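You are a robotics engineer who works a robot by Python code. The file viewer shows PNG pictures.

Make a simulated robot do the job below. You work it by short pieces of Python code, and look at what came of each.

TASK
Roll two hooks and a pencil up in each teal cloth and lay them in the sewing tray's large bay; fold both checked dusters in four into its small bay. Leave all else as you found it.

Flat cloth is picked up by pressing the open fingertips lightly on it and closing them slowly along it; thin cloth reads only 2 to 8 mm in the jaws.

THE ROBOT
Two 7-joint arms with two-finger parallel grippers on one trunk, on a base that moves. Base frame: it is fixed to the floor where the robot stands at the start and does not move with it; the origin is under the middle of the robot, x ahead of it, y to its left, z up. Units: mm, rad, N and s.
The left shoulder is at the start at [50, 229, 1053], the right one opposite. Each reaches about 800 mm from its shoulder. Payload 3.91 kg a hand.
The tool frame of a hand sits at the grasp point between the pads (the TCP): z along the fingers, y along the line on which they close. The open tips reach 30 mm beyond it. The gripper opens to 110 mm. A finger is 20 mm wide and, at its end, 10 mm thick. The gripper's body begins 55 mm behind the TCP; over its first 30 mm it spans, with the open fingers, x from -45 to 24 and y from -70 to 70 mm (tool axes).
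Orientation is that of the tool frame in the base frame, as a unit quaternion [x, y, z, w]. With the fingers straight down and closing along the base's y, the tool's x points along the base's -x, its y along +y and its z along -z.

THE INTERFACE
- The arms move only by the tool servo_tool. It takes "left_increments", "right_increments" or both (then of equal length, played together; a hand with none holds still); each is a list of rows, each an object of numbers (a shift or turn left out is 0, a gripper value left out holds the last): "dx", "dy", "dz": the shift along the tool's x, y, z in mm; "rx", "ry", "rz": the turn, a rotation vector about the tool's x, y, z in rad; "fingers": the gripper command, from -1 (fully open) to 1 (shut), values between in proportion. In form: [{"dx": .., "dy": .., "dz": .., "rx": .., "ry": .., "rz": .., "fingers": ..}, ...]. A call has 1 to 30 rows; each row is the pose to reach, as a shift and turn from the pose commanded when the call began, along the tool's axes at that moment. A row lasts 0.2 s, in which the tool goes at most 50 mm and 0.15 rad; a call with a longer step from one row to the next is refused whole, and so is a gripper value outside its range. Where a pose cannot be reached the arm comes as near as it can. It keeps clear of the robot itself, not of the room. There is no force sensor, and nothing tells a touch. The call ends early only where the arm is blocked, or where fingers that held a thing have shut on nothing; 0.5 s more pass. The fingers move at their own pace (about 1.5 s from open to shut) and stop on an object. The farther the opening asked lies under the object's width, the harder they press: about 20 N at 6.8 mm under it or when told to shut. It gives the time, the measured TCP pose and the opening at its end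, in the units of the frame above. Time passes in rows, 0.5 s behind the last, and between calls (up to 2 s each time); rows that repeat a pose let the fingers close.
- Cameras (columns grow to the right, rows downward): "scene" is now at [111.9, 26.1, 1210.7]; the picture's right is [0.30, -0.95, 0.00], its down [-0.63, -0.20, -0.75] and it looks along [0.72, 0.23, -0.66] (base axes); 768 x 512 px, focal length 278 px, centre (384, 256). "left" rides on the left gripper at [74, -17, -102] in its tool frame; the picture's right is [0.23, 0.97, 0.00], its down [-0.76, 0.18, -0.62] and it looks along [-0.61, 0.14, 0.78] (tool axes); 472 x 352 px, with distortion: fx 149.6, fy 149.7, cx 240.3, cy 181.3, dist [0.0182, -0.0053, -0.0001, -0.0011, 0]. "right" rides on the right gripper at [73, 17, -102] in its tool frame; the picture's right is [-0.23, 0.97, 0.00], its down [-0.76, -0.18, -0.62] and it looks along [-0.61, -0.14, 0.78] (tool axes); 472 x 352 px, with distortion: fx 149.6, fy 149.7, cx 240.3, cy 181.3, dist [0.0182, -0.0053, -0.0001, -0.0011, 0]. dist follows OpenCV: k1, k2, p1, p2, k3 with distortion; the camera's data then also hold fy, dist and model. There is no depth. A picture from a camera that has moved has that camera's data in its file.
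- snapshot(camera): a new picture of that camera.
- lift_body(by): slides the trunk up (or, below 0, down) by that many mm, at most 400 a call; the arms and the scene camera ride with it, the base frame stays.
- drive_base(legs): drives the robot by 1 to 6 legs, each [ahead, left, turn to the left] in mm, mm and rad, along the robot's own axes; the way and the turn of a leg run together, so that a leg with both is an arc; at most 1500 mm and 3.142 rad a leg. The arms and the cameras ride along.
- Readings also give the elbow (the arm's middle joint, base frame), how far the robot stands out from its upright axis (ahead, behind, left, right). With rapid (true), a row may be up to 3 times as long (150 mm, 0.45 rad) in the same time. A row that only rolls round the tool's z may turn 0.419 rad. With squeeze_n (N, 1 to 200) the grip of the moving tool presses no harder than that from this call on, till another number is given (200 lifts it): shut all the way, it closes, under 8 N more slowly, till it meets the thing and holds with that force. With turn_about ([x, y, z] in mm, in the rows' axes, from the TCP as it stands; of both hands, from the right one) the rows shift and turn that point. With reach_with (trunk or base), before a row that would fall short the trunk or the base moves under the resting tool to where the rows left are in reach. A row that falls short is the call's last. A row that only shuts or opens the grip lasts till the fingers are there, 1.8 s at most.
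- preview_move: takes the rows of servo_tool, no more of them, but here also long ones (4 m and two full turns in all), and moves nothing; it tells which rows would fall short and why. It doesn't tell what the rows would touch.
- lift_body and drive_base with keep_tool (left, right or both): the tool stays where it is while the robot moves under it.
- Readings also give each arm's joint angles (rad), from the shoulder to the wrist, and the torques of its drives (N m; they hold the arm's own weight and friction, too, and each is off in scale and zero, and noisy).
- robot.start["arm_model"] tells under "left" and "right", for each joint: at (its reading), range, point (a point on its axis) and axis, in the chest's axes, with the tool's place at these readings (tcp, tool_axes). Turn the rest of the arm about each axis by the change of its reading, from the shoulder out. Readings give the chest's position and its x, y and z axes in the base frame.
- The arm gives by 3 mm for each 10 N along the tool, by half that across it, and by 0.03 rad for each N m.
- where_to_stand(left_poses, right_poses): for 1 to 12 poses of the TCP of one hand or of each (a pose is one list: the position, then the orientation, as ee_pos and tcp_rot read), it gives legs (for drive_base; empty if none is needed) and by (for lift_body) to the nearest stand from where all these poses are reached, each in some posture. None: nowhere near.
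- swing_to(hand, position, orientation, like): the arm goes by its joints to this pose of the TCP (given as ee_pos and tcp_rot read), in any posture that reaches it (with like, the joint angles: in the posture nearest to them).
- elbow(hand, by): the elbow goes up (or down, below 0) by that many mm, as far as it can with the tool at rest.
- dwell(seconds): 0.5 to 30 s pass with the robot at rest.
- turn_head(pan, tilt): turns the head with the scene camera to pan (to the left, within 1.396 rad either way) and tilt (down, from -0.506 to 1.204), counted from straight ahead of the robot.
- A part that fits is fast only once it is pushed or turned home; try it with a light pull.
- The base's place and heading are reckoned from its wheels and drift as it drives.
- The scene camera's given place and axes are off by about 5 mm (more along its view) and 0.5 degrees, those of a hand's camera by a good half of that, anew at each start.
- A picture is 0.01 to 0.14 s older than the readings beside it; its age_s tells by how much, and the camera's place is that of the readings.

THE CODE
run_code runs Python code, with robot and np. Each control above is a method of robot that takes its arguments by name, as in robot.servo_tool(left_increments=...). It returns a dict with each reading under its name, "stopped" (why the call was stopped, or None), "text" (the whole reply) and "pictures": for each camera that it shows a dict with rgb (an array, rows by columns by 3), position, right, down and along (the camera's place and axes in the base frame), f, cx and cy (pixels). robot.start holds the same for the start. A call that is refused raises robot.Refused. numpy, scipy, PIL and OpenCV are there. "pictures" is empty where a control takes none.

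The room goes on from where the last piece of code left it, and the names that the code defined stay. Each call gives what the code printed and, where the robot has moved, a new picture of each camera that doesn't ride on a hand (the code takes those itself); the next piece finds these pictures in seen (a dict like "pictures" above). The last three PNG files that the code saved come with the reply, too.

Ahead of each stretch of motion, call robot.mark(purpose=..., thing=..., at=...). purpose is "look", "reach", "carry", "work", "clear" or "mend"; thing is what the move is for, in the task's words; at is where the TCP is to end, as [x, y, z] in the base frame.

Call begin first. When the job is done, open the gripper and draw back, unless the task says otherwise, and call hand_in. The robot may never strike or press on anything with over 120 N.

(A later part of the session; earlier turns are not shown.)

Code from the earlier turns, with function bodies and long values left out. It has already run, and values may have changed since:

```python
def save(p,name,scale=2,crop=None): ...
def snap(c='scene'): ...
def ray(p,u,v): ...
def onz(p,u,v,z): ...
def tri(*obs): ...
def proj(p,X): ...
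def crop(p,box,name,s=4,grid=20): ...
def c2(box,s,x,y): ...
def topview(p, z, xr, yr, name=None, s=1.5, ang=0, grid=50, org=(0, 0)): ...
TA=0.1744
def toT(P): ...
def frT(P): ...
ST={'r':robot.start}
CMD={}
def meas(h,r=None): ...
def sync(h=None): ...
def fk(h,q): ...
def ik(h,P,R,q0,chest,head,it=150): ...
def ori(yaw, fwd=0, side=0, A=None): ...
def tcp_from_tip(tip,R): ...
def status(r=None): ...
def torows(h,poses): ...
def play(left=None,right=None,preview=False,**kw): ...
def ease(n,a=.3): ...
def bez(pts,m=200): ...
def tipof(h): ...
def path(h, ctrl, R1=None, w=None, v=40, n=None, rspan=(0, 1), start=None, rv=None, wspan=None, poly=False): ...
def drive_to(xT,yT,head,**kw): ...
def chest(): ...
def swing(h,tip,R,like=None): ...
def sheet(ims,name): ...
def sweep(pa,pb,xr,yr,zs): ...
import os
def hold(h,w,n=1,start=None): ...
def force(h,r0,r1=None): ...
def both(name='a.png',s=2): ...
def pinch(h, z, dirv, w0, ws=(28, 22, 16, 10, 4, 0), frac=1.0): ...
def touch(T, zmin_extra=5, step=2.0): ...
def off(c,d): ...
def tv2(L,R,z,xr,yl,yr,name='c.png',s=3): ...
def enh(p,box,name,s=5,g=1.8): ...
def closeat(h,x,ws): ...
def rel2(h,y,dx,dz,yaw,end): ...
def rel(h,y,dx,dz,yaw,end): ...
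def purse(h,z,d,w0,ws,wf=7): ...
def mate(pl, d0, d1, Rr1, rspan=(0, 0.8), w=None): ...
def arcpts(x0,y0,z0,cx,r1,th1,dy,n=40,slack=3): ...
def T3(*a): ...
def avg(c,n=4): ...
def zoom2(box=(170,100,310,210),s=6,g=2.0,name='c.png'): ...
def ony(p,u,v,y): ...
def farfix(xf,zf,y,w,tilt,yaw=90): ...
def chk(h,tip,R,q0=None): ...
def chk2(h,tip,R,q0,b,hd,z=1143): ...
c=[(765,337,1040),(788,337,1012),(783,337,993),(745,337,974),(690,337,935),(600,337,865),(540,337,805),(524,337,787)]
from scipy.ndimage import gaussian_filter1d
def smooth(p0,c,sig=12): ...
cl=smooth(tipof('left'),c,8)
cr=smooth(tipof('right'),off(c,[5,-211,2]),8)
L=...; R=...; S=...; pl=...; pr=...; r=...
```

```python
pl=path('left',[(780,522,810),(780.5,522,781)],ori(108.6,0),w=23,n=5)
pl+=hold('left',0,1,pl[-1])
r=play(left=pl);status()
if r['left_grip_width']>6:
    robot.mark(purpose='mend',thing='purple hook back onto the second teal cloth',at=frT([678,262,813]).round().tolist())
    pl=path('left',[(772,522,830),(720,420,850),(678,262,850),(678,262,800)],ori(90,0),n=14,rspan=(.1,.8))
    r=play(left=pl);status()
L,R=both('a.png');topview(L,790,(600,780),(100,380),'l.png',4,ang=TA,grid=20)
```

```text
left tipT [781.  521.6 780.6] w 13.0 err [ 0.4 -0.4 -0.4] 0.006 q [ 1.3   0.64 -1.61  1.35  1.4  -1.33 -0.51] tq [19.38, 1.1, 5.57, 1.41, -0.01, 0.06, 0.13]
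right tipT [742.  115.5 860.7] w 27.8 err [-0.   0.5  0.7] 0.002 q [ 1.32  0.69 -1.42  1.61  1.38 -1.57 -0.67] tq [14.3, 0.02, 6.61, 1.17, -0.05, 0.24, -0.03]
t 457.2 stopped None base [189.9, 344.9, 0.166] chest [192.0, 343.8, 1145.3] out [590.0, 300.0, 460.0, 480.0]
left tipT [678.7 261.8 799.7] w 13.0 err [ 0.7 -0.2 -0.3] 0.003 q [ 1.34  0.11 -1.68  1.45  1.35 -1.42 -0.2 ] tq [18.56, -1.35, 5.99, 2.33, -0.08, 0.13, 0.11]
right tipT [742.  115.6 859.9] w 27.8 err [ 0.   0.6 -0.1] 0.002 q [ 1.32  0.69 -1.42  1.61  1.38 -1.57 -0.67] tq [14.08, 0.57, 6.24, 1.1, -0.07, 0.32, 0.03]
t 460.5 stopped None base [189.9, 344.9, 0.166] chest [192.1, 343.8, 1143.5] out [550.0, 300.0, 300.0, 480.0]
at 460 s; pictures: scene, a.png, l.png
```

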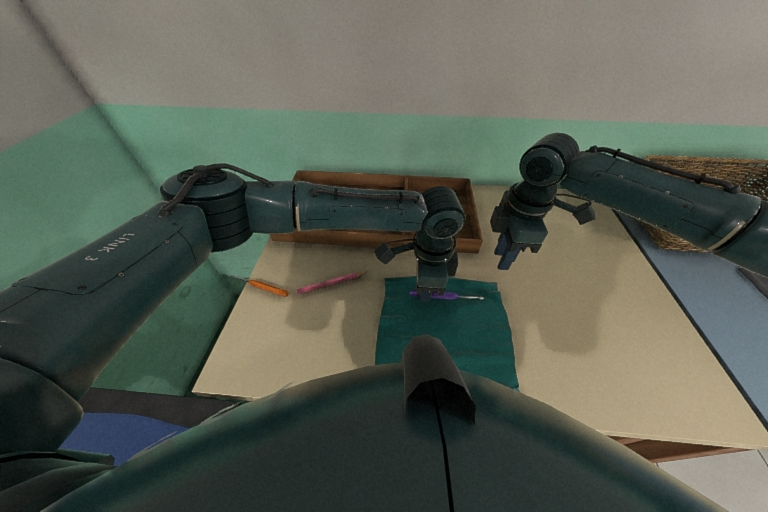

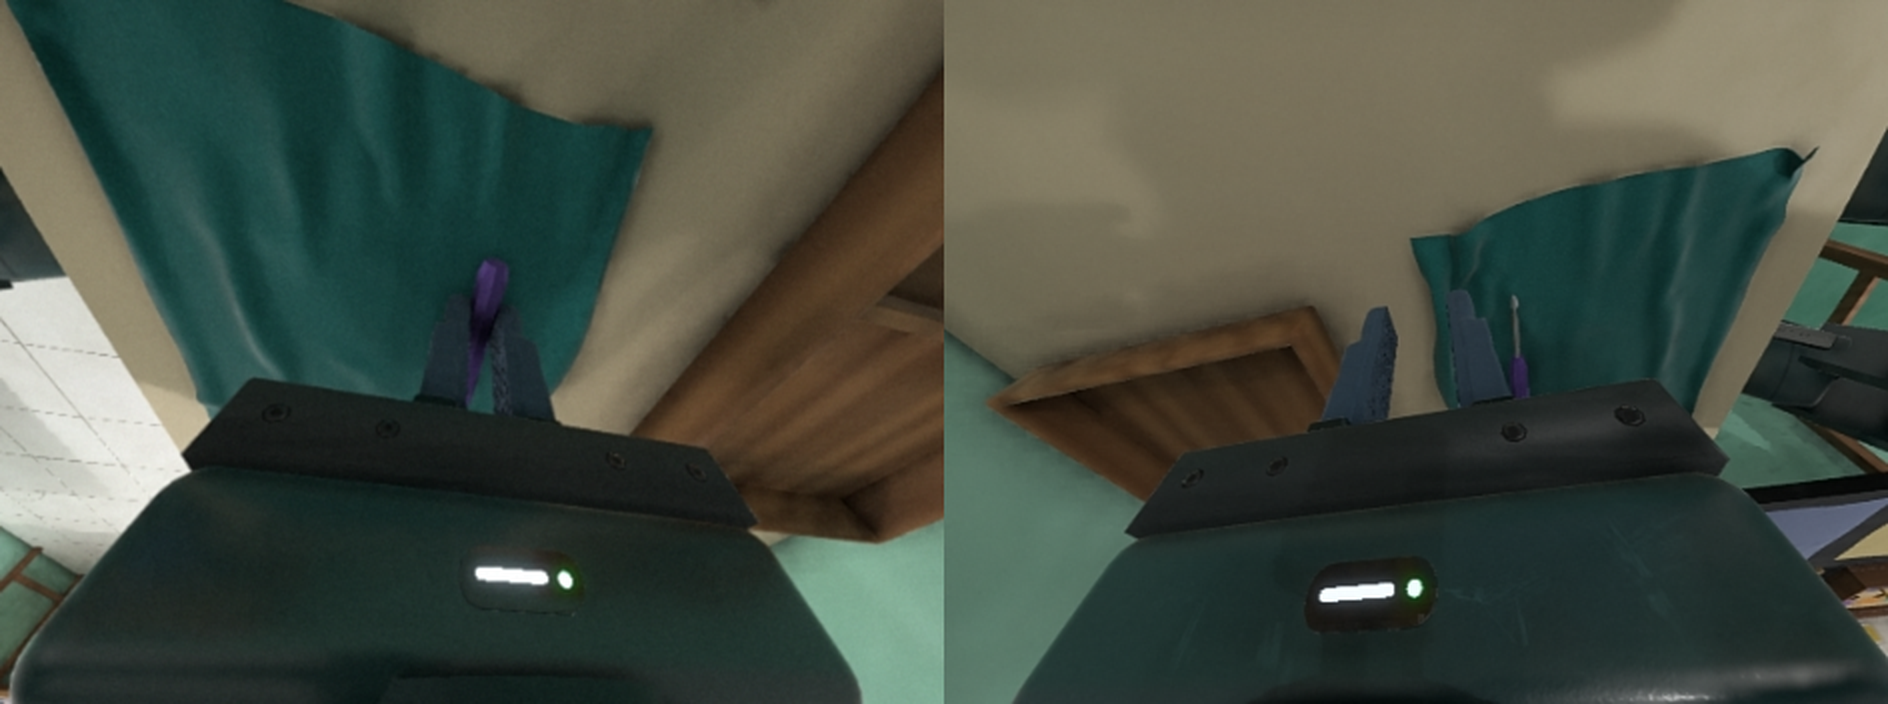

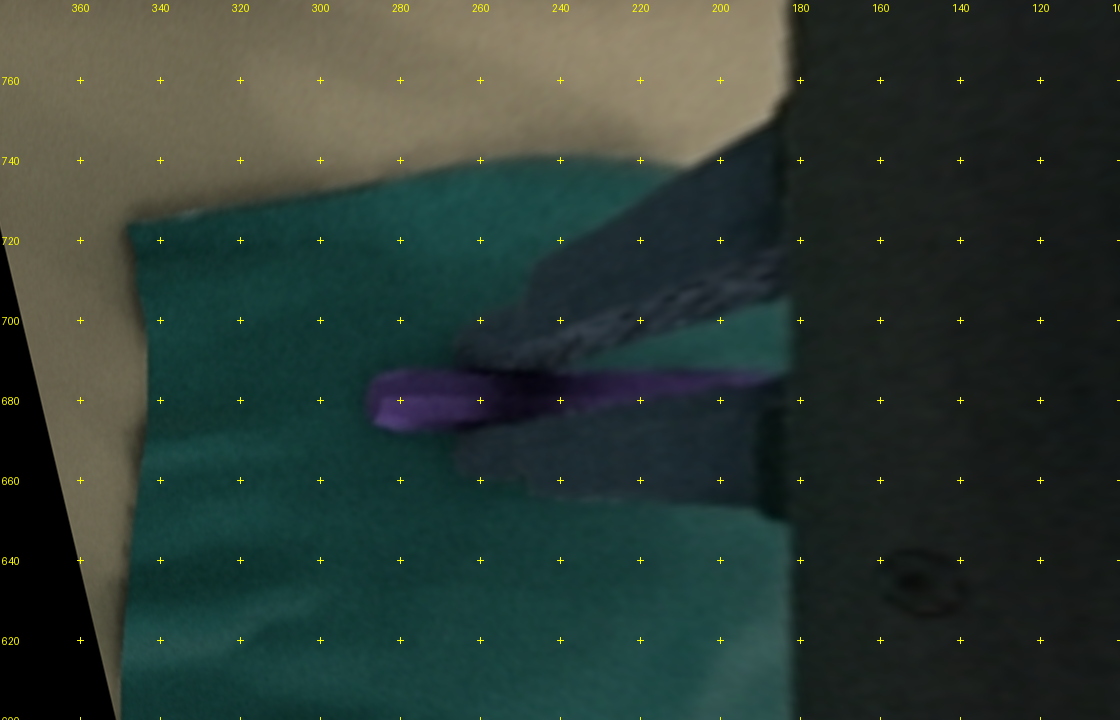

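```python
pl=path('left',[(678,262,782.5)],n=2);pl+=hold('left',21,1,pl[-1])
r=play(left=pl)
robot.mark(purpose='mend',thing='pink pencil',at=frT([707.5,464,811]).round().tolist())
pl=path('left',[(678,262,850),(700,440,860),(707.5,464,830),(707.5,464,781)],ori(114.5,0),w=25,n=13,rspan=(.15,.8),wspan=(.2,.5))
r=play(left=pl);status()
L,R=both('a.png')
```

```text
left tipT [708.  464.3 780.4] w 24.0 err [ 0.5  0.4 -0.6] 0.005 q [ 1.3   0.66 -1.66  1.67  1.33 -1.34 -0.09] tq [17.86, -0.13, 5.49, 1.71, -0.05, 0.04, 0.17]
right tipT [741.9 115.4 859.7] w 27.8 err [-0.   0.4 -0.3] 0.002 q [ 1.32  0.69 -1.42  1.61  1.38 -1.57 -0.67] tq [14.22, -0.3, 6.67, 1.39, -0.06, 0.28, 0.04]
t 464.4 stopped None base [189.9, 344.9, 0.166] chest [192.1, 344.1, 1144.3] out [550.0, 300.0, 470.0, 480.0]
at 464 s; pictures: scene, a.png
```

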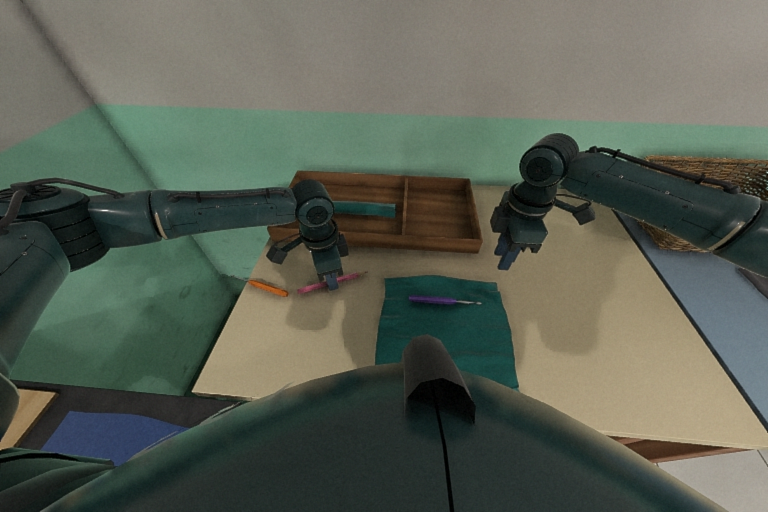

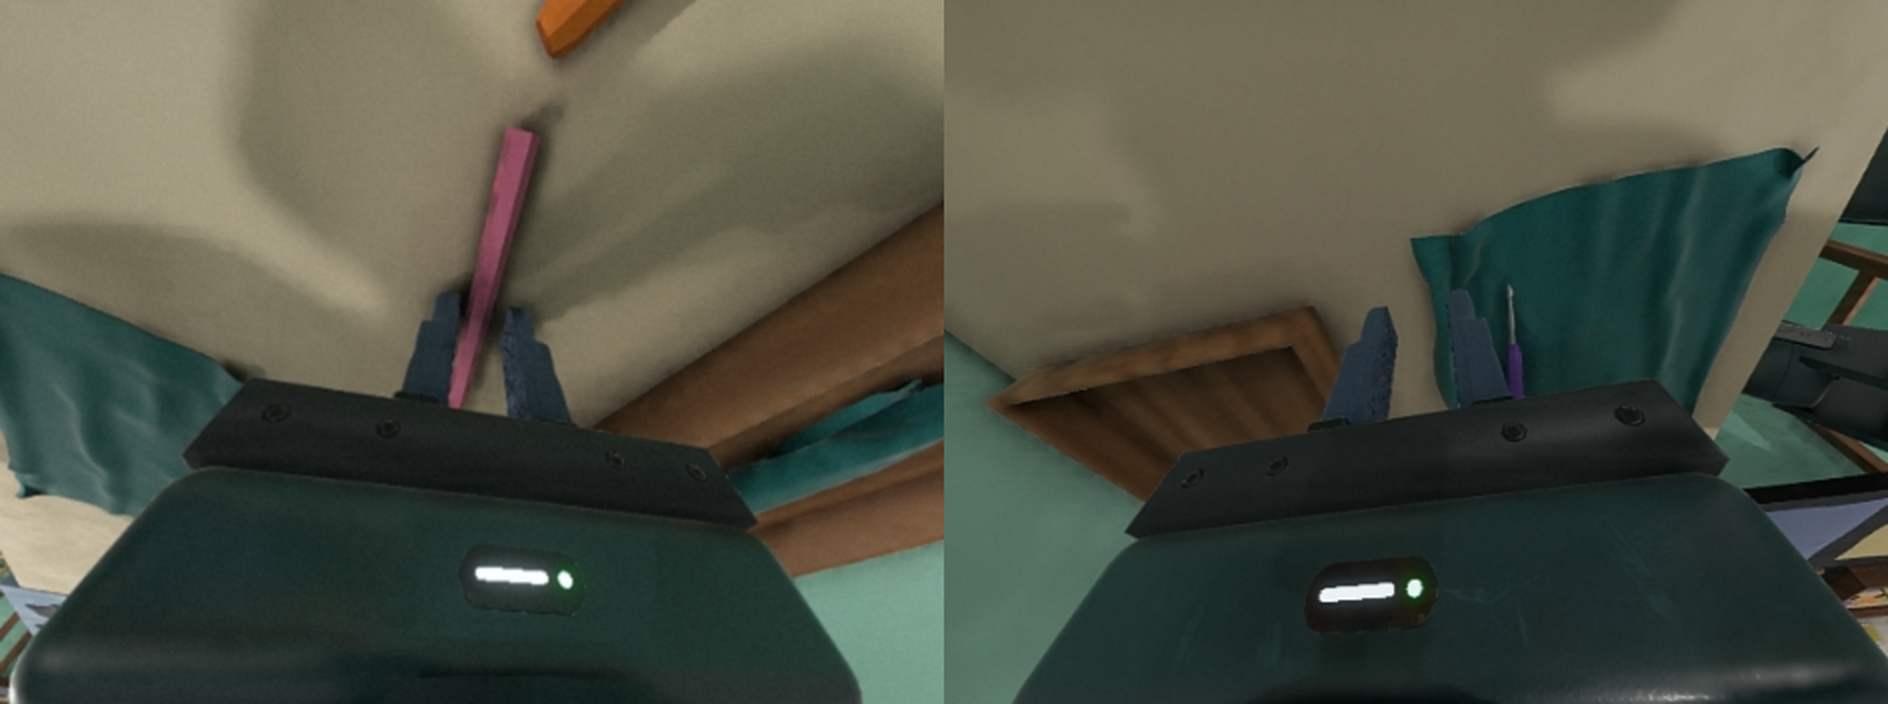

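```python
r=play(left=hold('left',0,1));print(r['left_grip_width'])
assert r['left_grip_width']>6
robot.mark(purpose='mend',thing='pink pencil back onto the second teal cloth',at=frT([654,221,813]).round().tolist())
pl=path('left',[(707,460,835),(680,330,850),(653,221,850),(654,221,810),(654,221,782.5)],ori(90,0),n=14,rspan=(.12,.75))
pl+=path('left',[(651,221,782.5)],w=19,n=1,start=pl[-1]);pl+=hold('left',19,1,pl[-1])
r=play(left=pl);status()
robot.mark(purpose='mend',thing='orange hook',at=frT([679,600,811]).round().tolist())
pl=path('left',[(651,221,860),(670,560,870),(679,600,850),(679,600,815)],ori(75.3,0),w=30,n=15,rspan=(.15,.8),wspan=(.2,.5))
r=play(left=pl);status()
L,R=both('a.png');topview(L,791,(620,760),(520,720),'l.png',5,ang=TA,grid=20)
S=avg('scene');topview(S,795,(580,780),(70,370),'t.png',4,ang=TA,grid=20)
```

```text
10.8
left tipT [651.5 221.2 782. ] w 19.0 err [ 0.5  0.2 -0.5] 0.003 q [ 1.3  -0.   -1.7   1.4   1.32 -1.4  -0.12] tq [18.21, -1.83, 6.2, 2.02, -0.02, -0.03, 0.12]
right tipT [741.9 115.5 859.7] w 27.8 err [-0.1  0.5 -0.3] 0.002 q [ 1.32  0.69 -1.42  1.61  1.38 -1.57 -0.67] tq [14.09, 0.07, 6.18, 1.11, -0.04, 0.29, 0.04]
t 468.6 stopped None base [189.9, 344.9, 0.166] chest [192.1, 344.0, 1144.7] out [550.0, 300.0, 300.0, 480.0]
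left tipT [679.5 600.  814.8] w 28.5 err [ 0.4  0.  -0.2] 0.003 q [ 1.37  1.07 -1.66  1.85  1.4  -1.34 -1.02] tq [13.73, 1.03, 5.72, 1.59, -0.07, 0.11, 0.13]
right tipT [741.9 115.4 859.8] w 27.8 err [-0.   0.4 -0.2] 0.002 q [ 1.32  0.69 -1.42  1.61  1.38 -1.57 -0.67] tq [14.42, -0.18, 6.53, 1.2, -0.09, 0.28, 0.03]
t 472.0 stopped None base [189.9, 344.9, 0.166] chest [192.2, 344.0, 1143.2] out [550.0, 300.0, 560.0, 480.0]
at 472 s; pictures: scene, a.png, l.png, t.png
```

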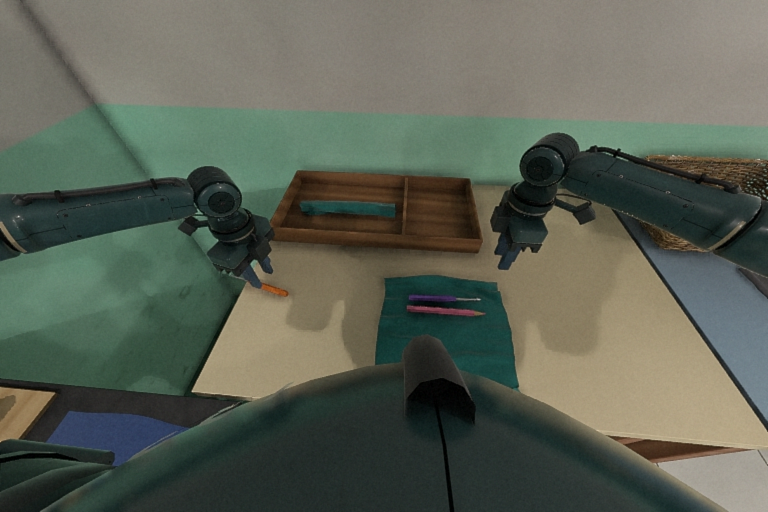

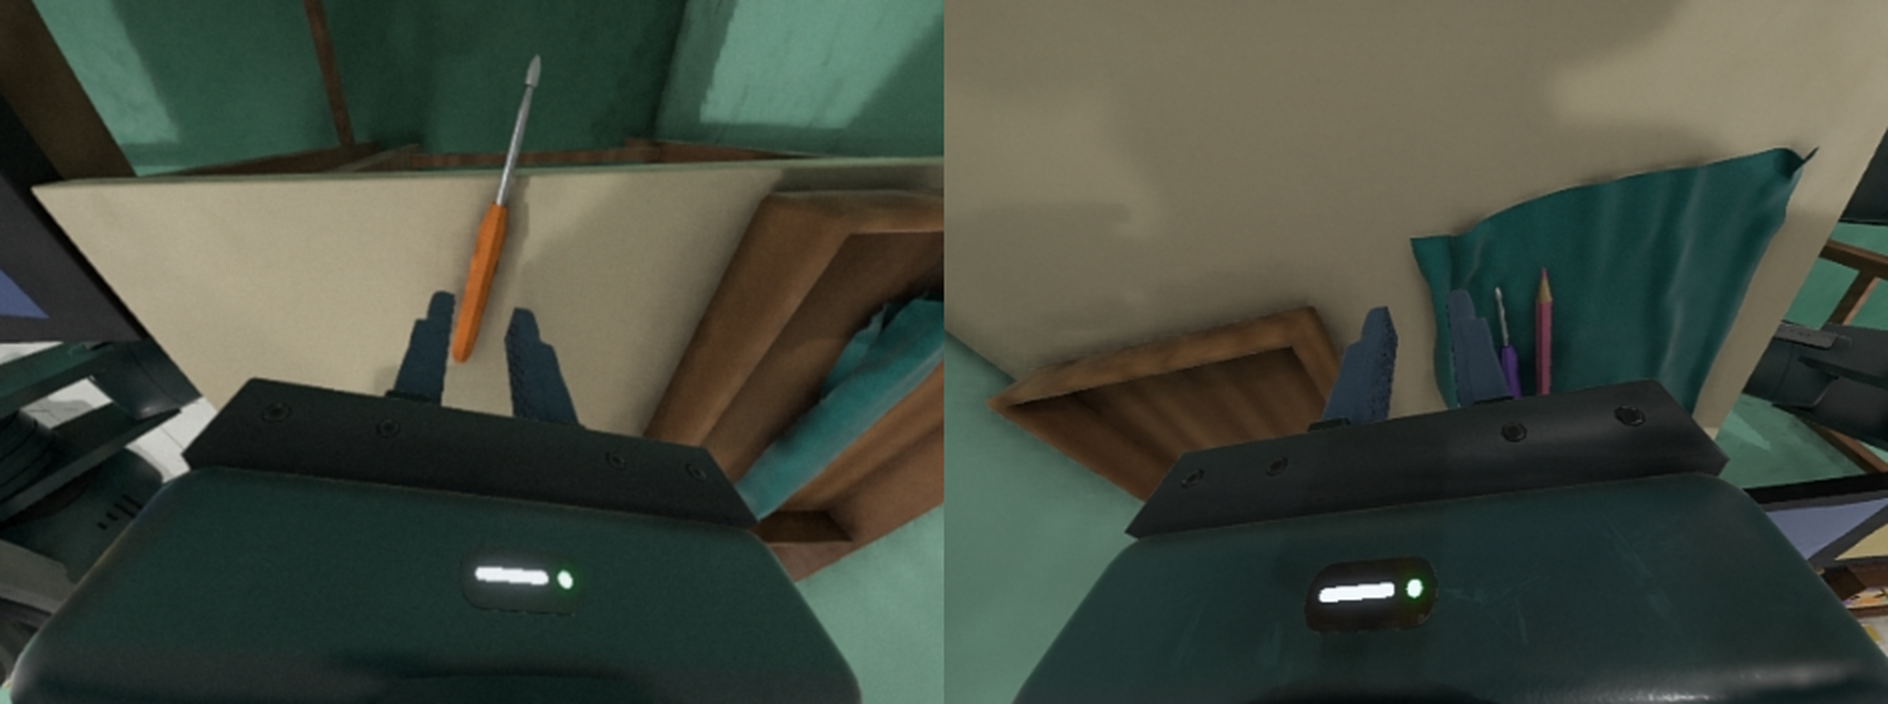

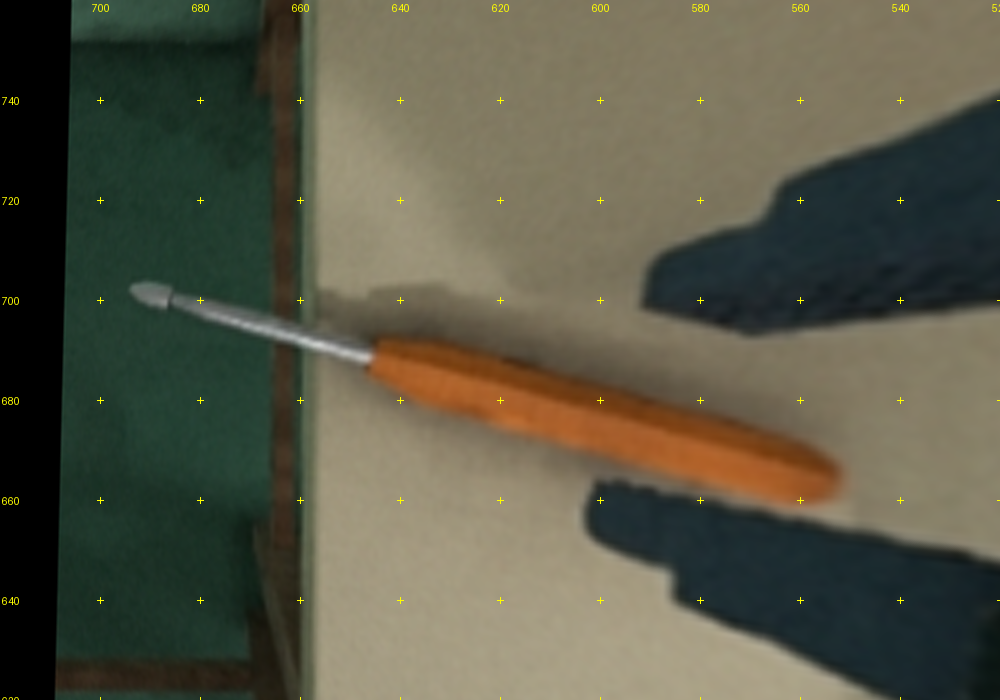

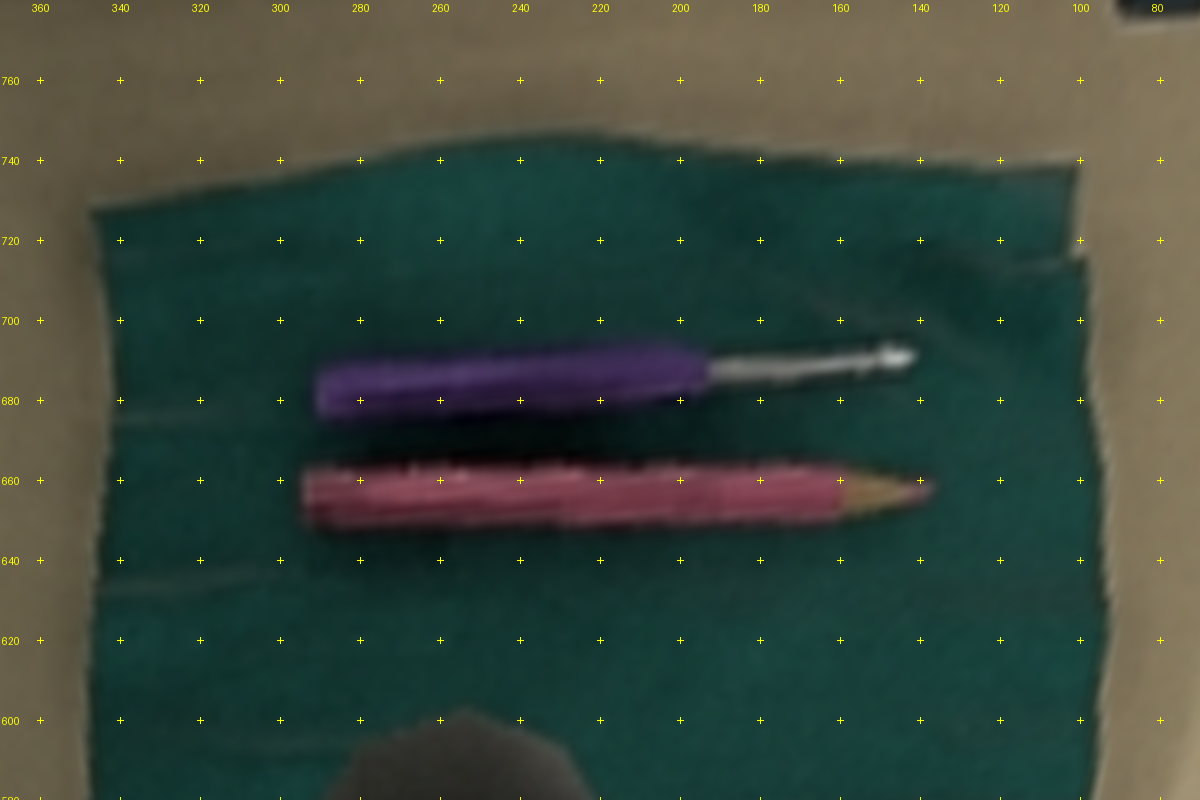

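```python
pl=path('left',[(680,611,800),(680,611,781)],w=25,n=3);pl+=hold('left',0,1,pl[-1])
r=play(left=pl);print(r['left_grip_width'])
assert r['left_grip_width']>6
robot.mark(purpose='mend',thing='orange hook back onto the second teal cloth',at=frT([642,209,813]).round().tolist())
pl=path('left',[(680,605,840),(655,400,855),(625,209,850),(627,209,810),(628,209,783)],ori(90,0),n=17,rspan=(.12,.75))
pl+=path('left',[(642,209,783)],n=3,start=pl[-1])
pl+=path('left',[(638.5,209,783)],w=21,n=1,start=pl[-1]);pl+=hold('left',21,1,pl[-1])
r=play(left=pl);status()
robot.mark(purpose='reach',thing='far edge of the second teal cloth',at=frT([722,325,810]).round().tolist())
pl=path('left',[(638.5,209,850),(700,310,850),(722,325,815)],w=28,n=8,wspan=(.3,.7));pr=path('right',[(740,119,817)],n=8)
r=play(left=pl,right=pr);status()
L,R=both('a.png');tv2(L,R,788,(590,790),(200,380),(60,240),'c.png',4)
```

```text
13.0
left tipT [639.1 208.8 782.9] w 21.0 err [ 0.5 -0.2 -0.1] 0.003 q [ 1.28 -0.04 -1.7   1.41  1.3  -1.41 -0.08] tq [16.8, -2.25, 5.72, 2.65, -0.04, 0.13, 0.13]
right tipT [741.9 115.5 859.8] w 27.8 err [-0.1  0.5 -0.2] 0.002 q [ 1.32  0.69 -1.42  1.61  1.38 -1.57 -0.67] tq [13.98, 0.22, 6.1, 0.99, -0.06, 0.3, 0.06]
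t 478.1 stopped None base [189.9, 344.9, 0.166] chest [192.1, 343.8, 1144.7] out [550.0, 300.0, 300.0, 480.0]
left tipT [722.1 325.  814.3] w 27.2 err [ 0.  -0.1 -0.7] 0.003 q [ 1.36  0.27 -1.63  1.45  1.38 -1.43 -0.36] tq [19.52, -0.15, 5.67, 1.96, -0.13, 0.01, 0.12]
right tipT [740.  119.4 816.9] w 27.8 err [ 0.   0.4 -0.1] 0.002 q [ 1.25  0.67 -1.44  1.58  1.32 -1.5  -0.67] tq [13.57, -0.2, 6.11, 1.14, -0.16, 0.35, 0.1]
t 480.2 stopped None base [189.9, 344.9, 0.166] chest [191.9, 344.1, 1143.6] out [550.0, 300.0, 350.0, 470.0]
at 480 s; pictures: scene, a.png, c.png
```

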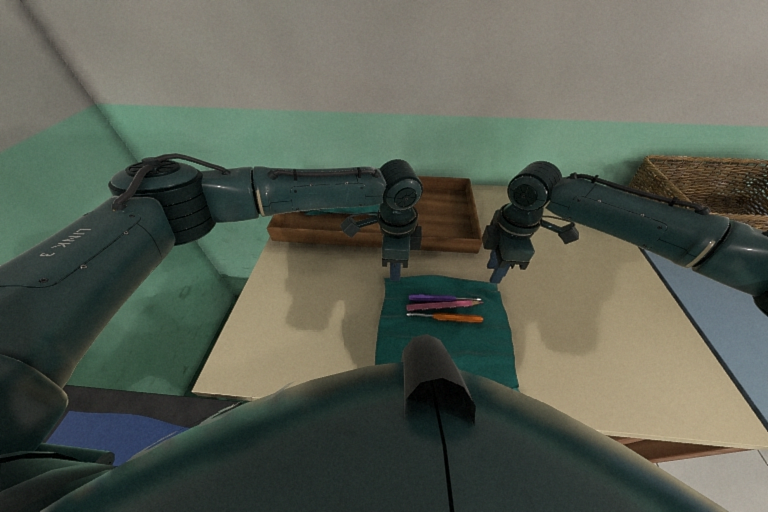

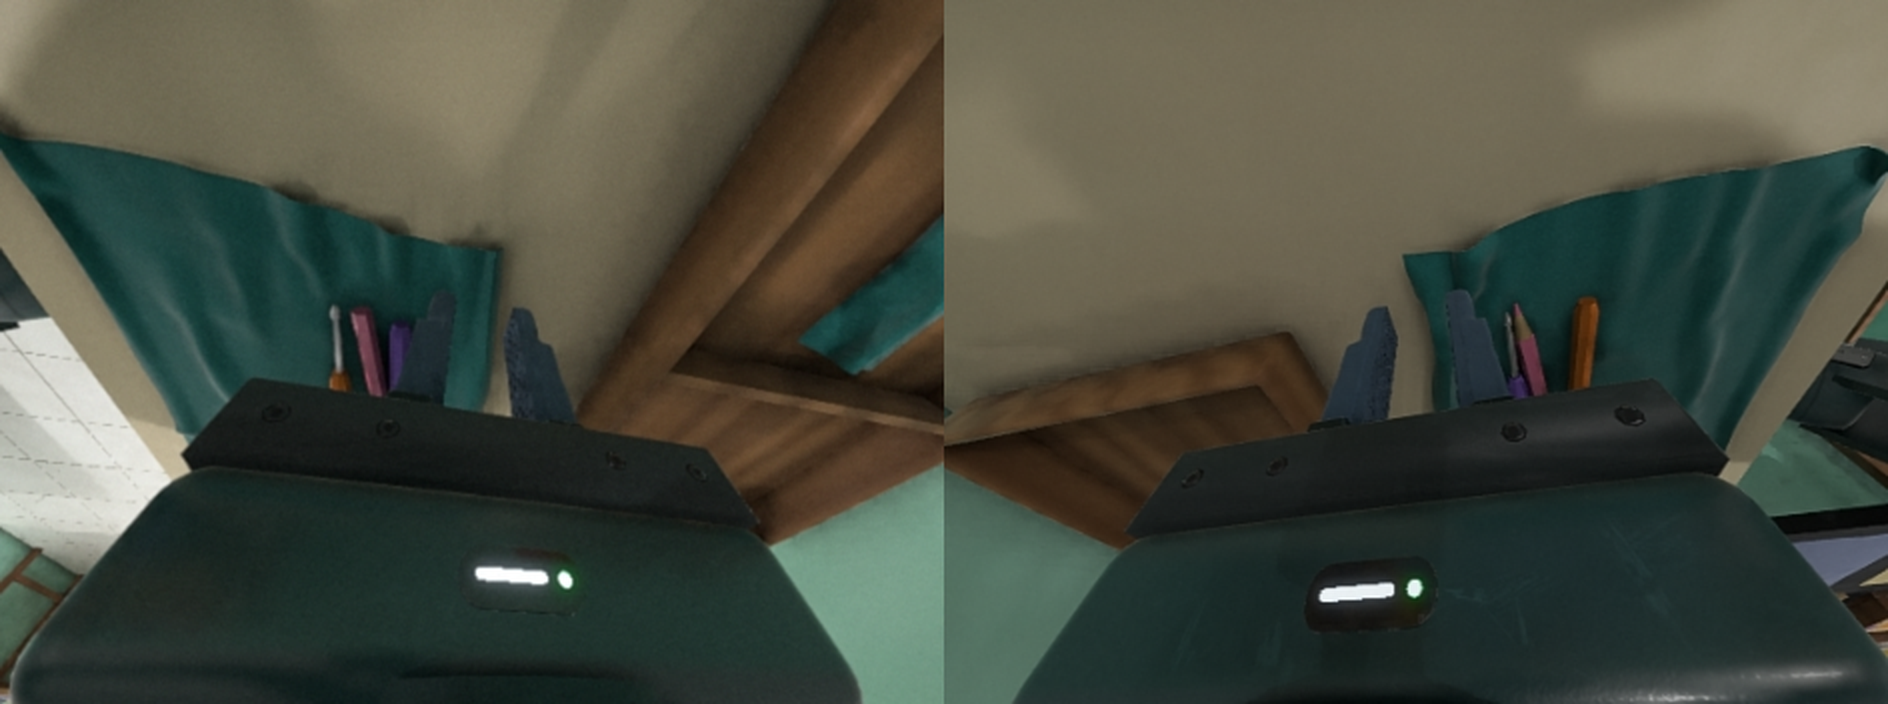

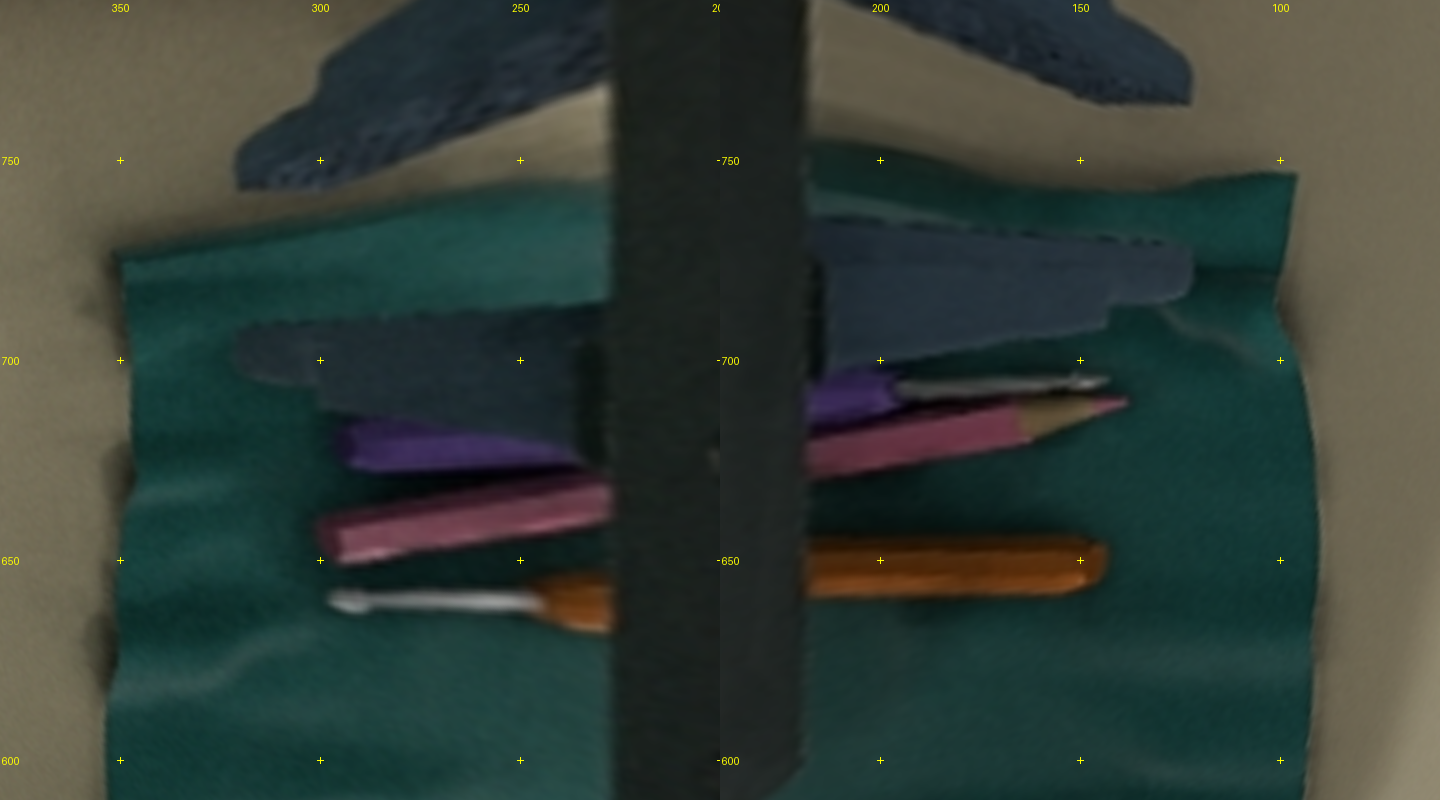

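```python
r0=ST['r'];r=play(left=path('left',[(727,328,800),(727,328,778.4)],n=3),right=path('right',[(740,117,802),(740,117,780.4)],n=3));status();print(force('left',r0),force('right',r0))
ok=all((meas(h)[0]-CMD[h][0])[2]>1.0 for h in ('left','right'))
if ok:
    r=play(left=pinch('left',778.2,(-1,0,0),27.5,ws=(21,14,8,3,0)),right=pinch('right',780.2,(-1,0,0),27.5,ws=(21,14,8,3,0)));status()
L,R=zoom2((175,100,305,200),7,2.2)
```

```text
left tipT [727.1 328.  779.8] w 27.2 err [ 0.  -0.1  1.4] 0.003 q [ 1.31  0.25 -1.66  1.38  1.34 -1.38 -0.4 ] tq [16.91, -1.18, 4.56, 1.96, -0.12, -0.03, 0.16]
right tipT [740.1 117.2 782.5] w 27.8 err [0.1 0.3 2.1] 0.002 q [ 1.19  0.65 -1.46  1.53  1.27 -1.44 -0.69] tq [11.17, 0.47, 4.46, 1.08, -0.02, 0.58, -0.02]
t 481.1 stopped None base [189.9, 344.9, 0.166] chest [191.3, 343.8, 1143.8] out [550.0, 300.0, 350.0, 470.0]
[-0.4 -0.4 -4.3] [ 0.1  0.8 -5.8]
left tipT [715.7 327.4 779.8] w 2.0 err [ 0.8 -0.5  1.6] 0.005 q [ 1.3   0.27 -1.66  1.44  1.33 -1.38 -0.36] tq [16.95, -1.8, 4.52, 1.12, 0.01, 0.11, 0.06]
right tipT [728.2 118.  782.6] w 2.0 err [0.5 1.  2.4] 0.003 q [ 1.18  0.68 -1.46  1.59  1.26 -1.44 -0.66] tq [11.35, 0.36, 4.35, 1.13, -0.01, 0.12, 0.01]
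t 483.0 stopped None base [189.9, 344.9, 0.166] chest [191.3, 344.0, 1143.6] out [530.0, 300.0, 350.0, 480.0]
at 483 s; pictures: scene, c.png
```

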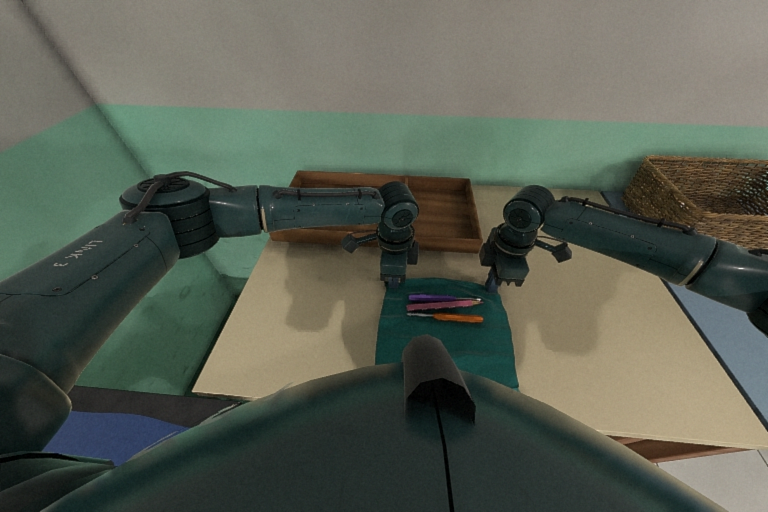

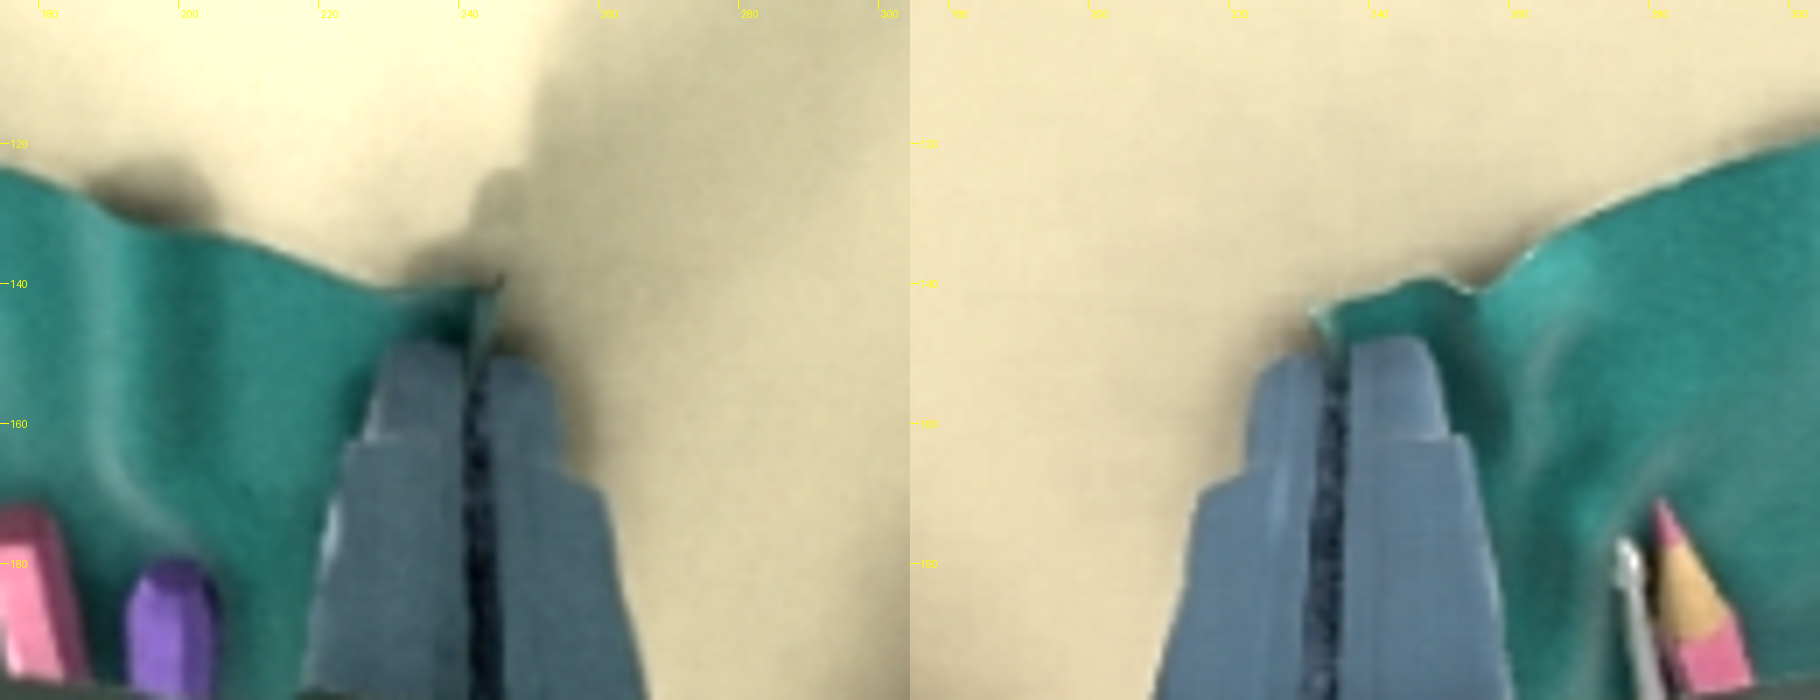

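```python
robot.mark(purpose='work',thing='roll the far flap of the second teal cloth over the hooks and pencil',at=frT([652,324,824]).round().tolist())
cl=smooth(tipof('left'),[(713,326,790),(704,325,804),(685,324,813),(668,324,804),(659,324,795)],4)
cr=smooth(tipof('right'),[(726,118,793),(716,117.5,811),(692,117,822),(671,117,810),(659,117,797)],4)
r=play(left=path('left',cl,ori(90,12),poly=True,n=10),right=path('right',cr,ori(-90,12),poly=True,n=10));status()
L,R=both('a.png');tv2(L,R,790,(590,790),(200,380),(60,240),'c.png',4)
S=avg('scene');enh(S,(360,260,530,360),'s.png',8,1.8)
```

```text
left tipT [659.3 323.5 794.6] w 2.0 err [ 0.4 -0.4 -0.3] 0.003 q [ 1.34  0.34 -1.75  1.84  1.07 -1.38  0.02] tq [16.8, -1.24, 5.92, 1.97, -0.08, 0.05, 0.02]
right tipT [658.8 117.6 797.3] w 2.0 err [-0.1  0.5  0.4] 0.008 q [ 1.13  0.89 -1.52  2.08  1.   -1.38 -0.34] tq [10.08, 1.25, 5.48, 2.02, -0.28, 0.49, 0.02]
t 485.5 stopped None base [189.9, 344.9, 0.166] chest [192.0, 343.9, 1142.9] out [450.0, 300.0, 370.0, 520.0]
at 486 s; pictures: scene, a.png, c.png, s.png
```

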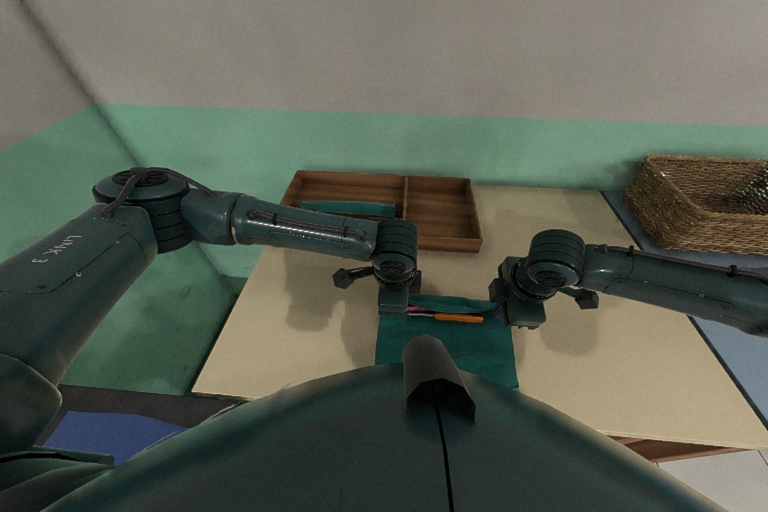

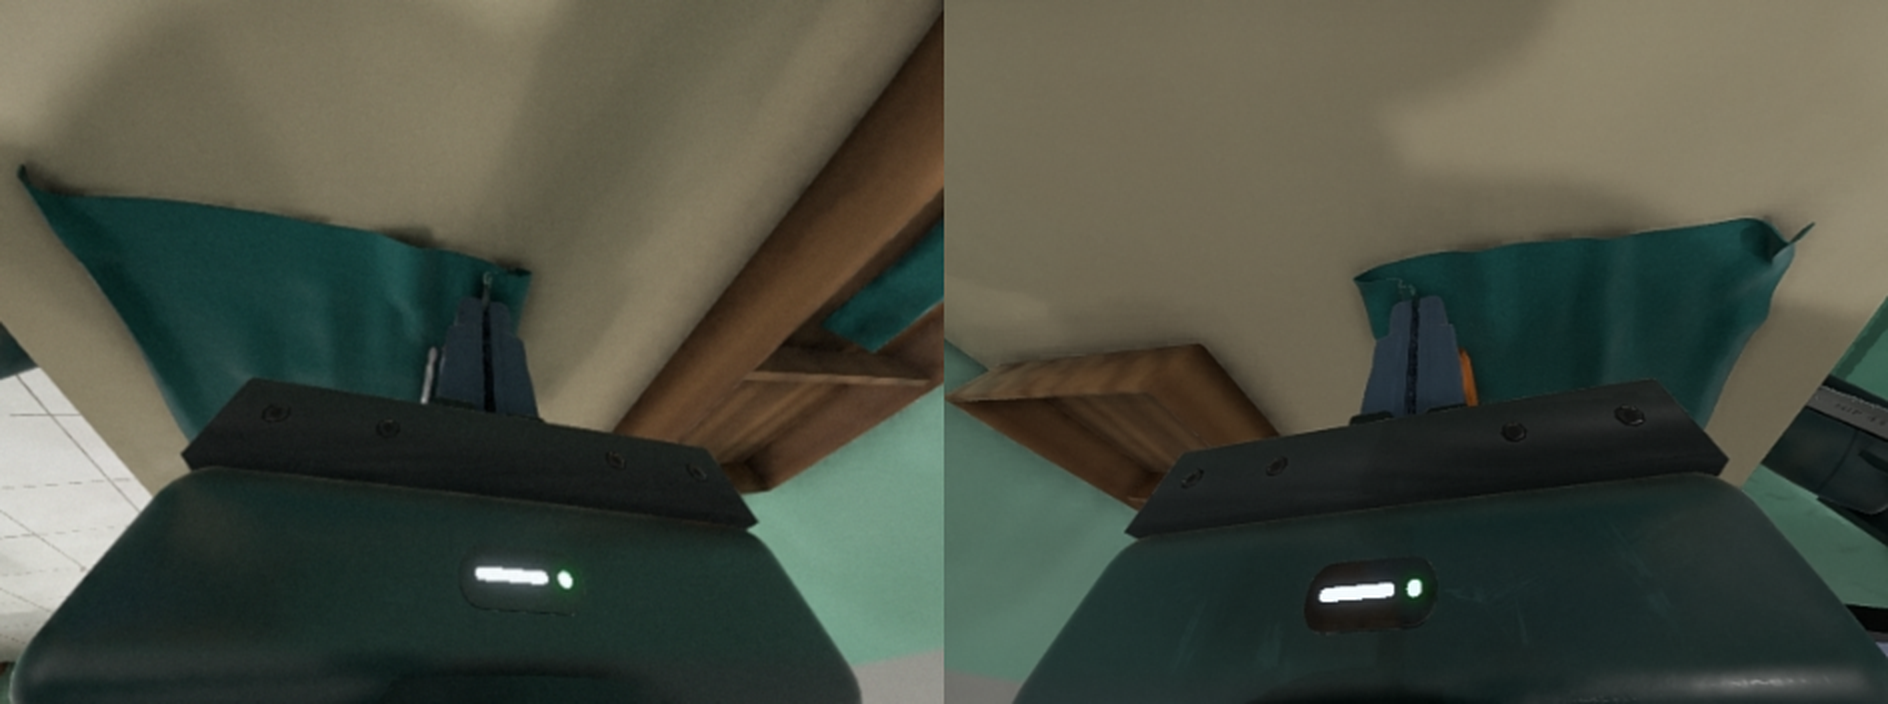

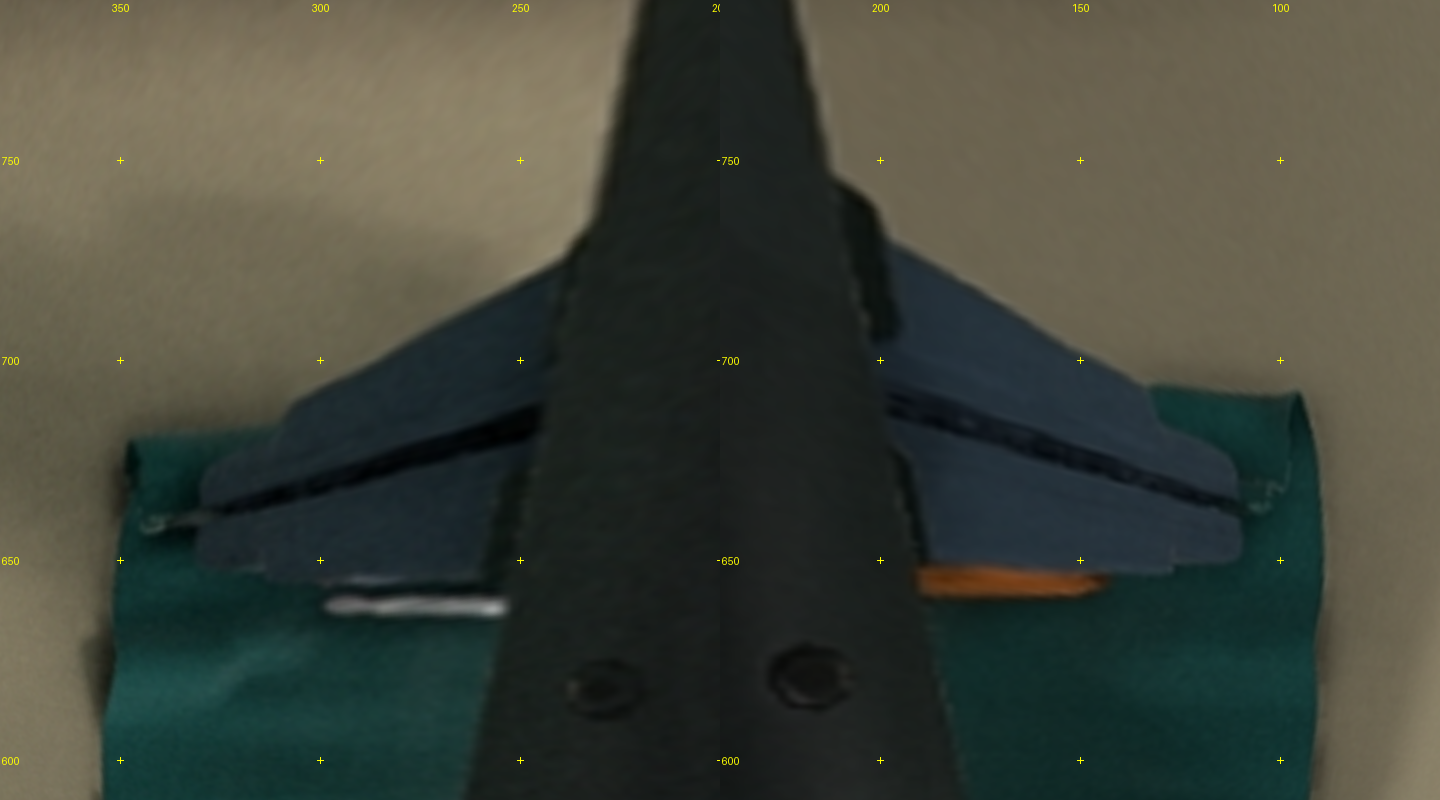

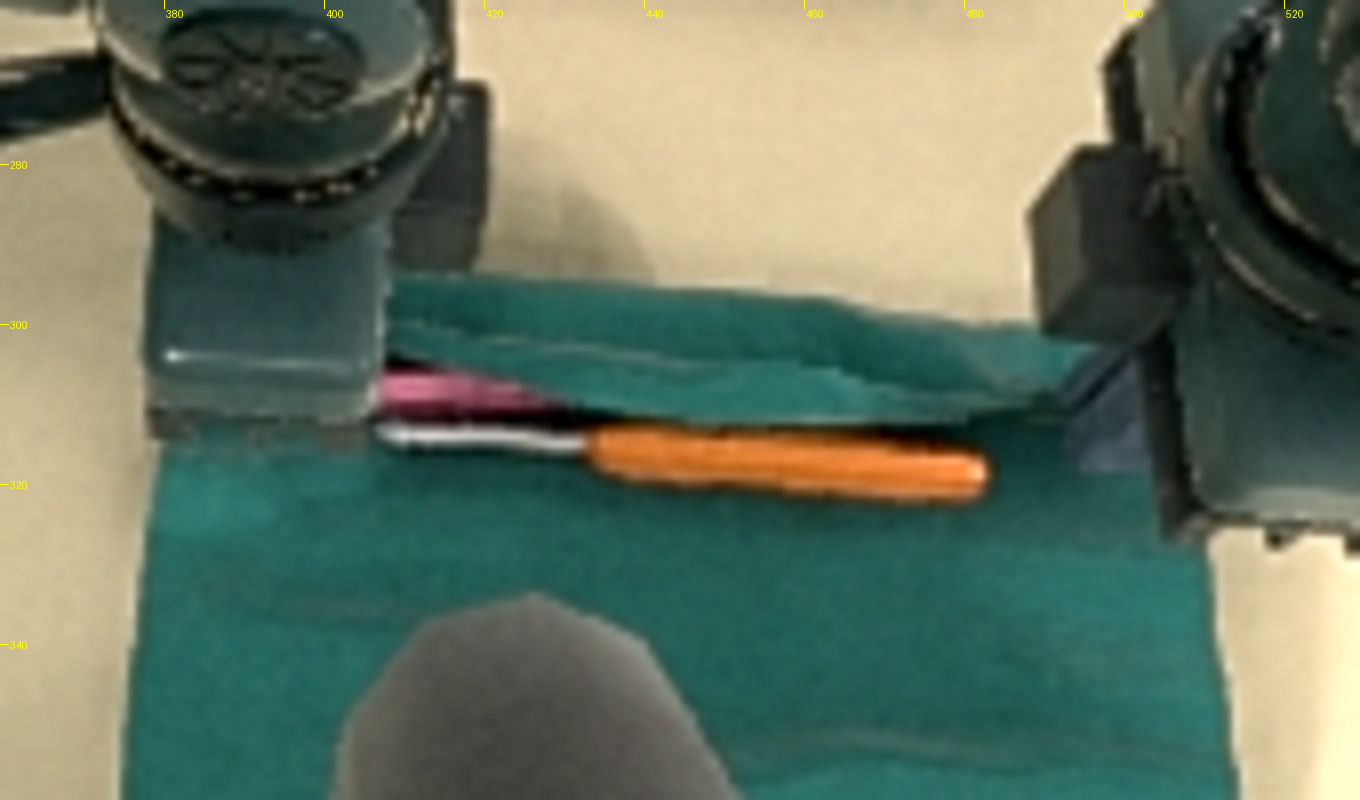

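```python
pl=path('left',[(652,324,792)],n=2);pr=path('right',[(652,116.5,794)],n=2)
pl+=path('left',[(646,324,791)],w=18,n=1,start=pl[-1]);pr+=path('right',[(646,116.5,793)],w=18,n=1,start=pr[-1])
pl+=hold('left',18,1,pl[-1]);pr+=hold('right',18,1,pr[-1])
pl+=path('left',[(628,324,786),(618,324,790)],poly=True,n=3,start=pl[-1]);pr+=path('right',[(628,116.5,788),(618,116.5,792)],poly=True,n=3,start=pr[-1])
r=play(left=pl,right=pr)
robot.mark(purpose='reach',thing='near edge of the second teal cloth',at=frT([522,328,808]).round().tolist())
pl=path('left',[(605,324,830),(560,327,845),(530,328,825)],ori(90,-2),w=28,n=7);pr=path('right',[(605,117,832),(562,120,847),(535,121,827)],ori(-90,-2),w=28,n=7)
r=play(left=pl,right=pr);status()
L,R=both('a.png');tv2(L,R,787,(470,720),(200,380),(60,240),'c.png',4)
S=avg('scene');topview(S,795,(580,780),(70,370),'t.png',4,ang=TA,grid=20)
```

```text
left tipT [530.3 328.1 824.9] w 28.0 err [ 0.2  0.1 -0.1] 0.002 q [ 1.31  0.36 -1.69  2.13  1.28 -1.52  0.22] tq [14.3, -0.56, 5.37, 2.87, 0.01, 0.05, 0.07]
right tipT [535.  121.5 827.9] w 28.0 err [-0.   0.6  0.9] 0.005 q [ 1.13  0.97 -1.51  2.37  1.22 -1.55 -0.18] tq [8.14, 1.79, 4.39, 1.76, -0.09, 0.39, 0.01]
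t 489.4 stopped None base [189.9, 344.9, 0.166] chest [192.2, 343.9, 1144.6] out [400.0, 300.0, 380.0, 530.0]
at 489 s; pictures: scene, a.png, c.png, t.png
```

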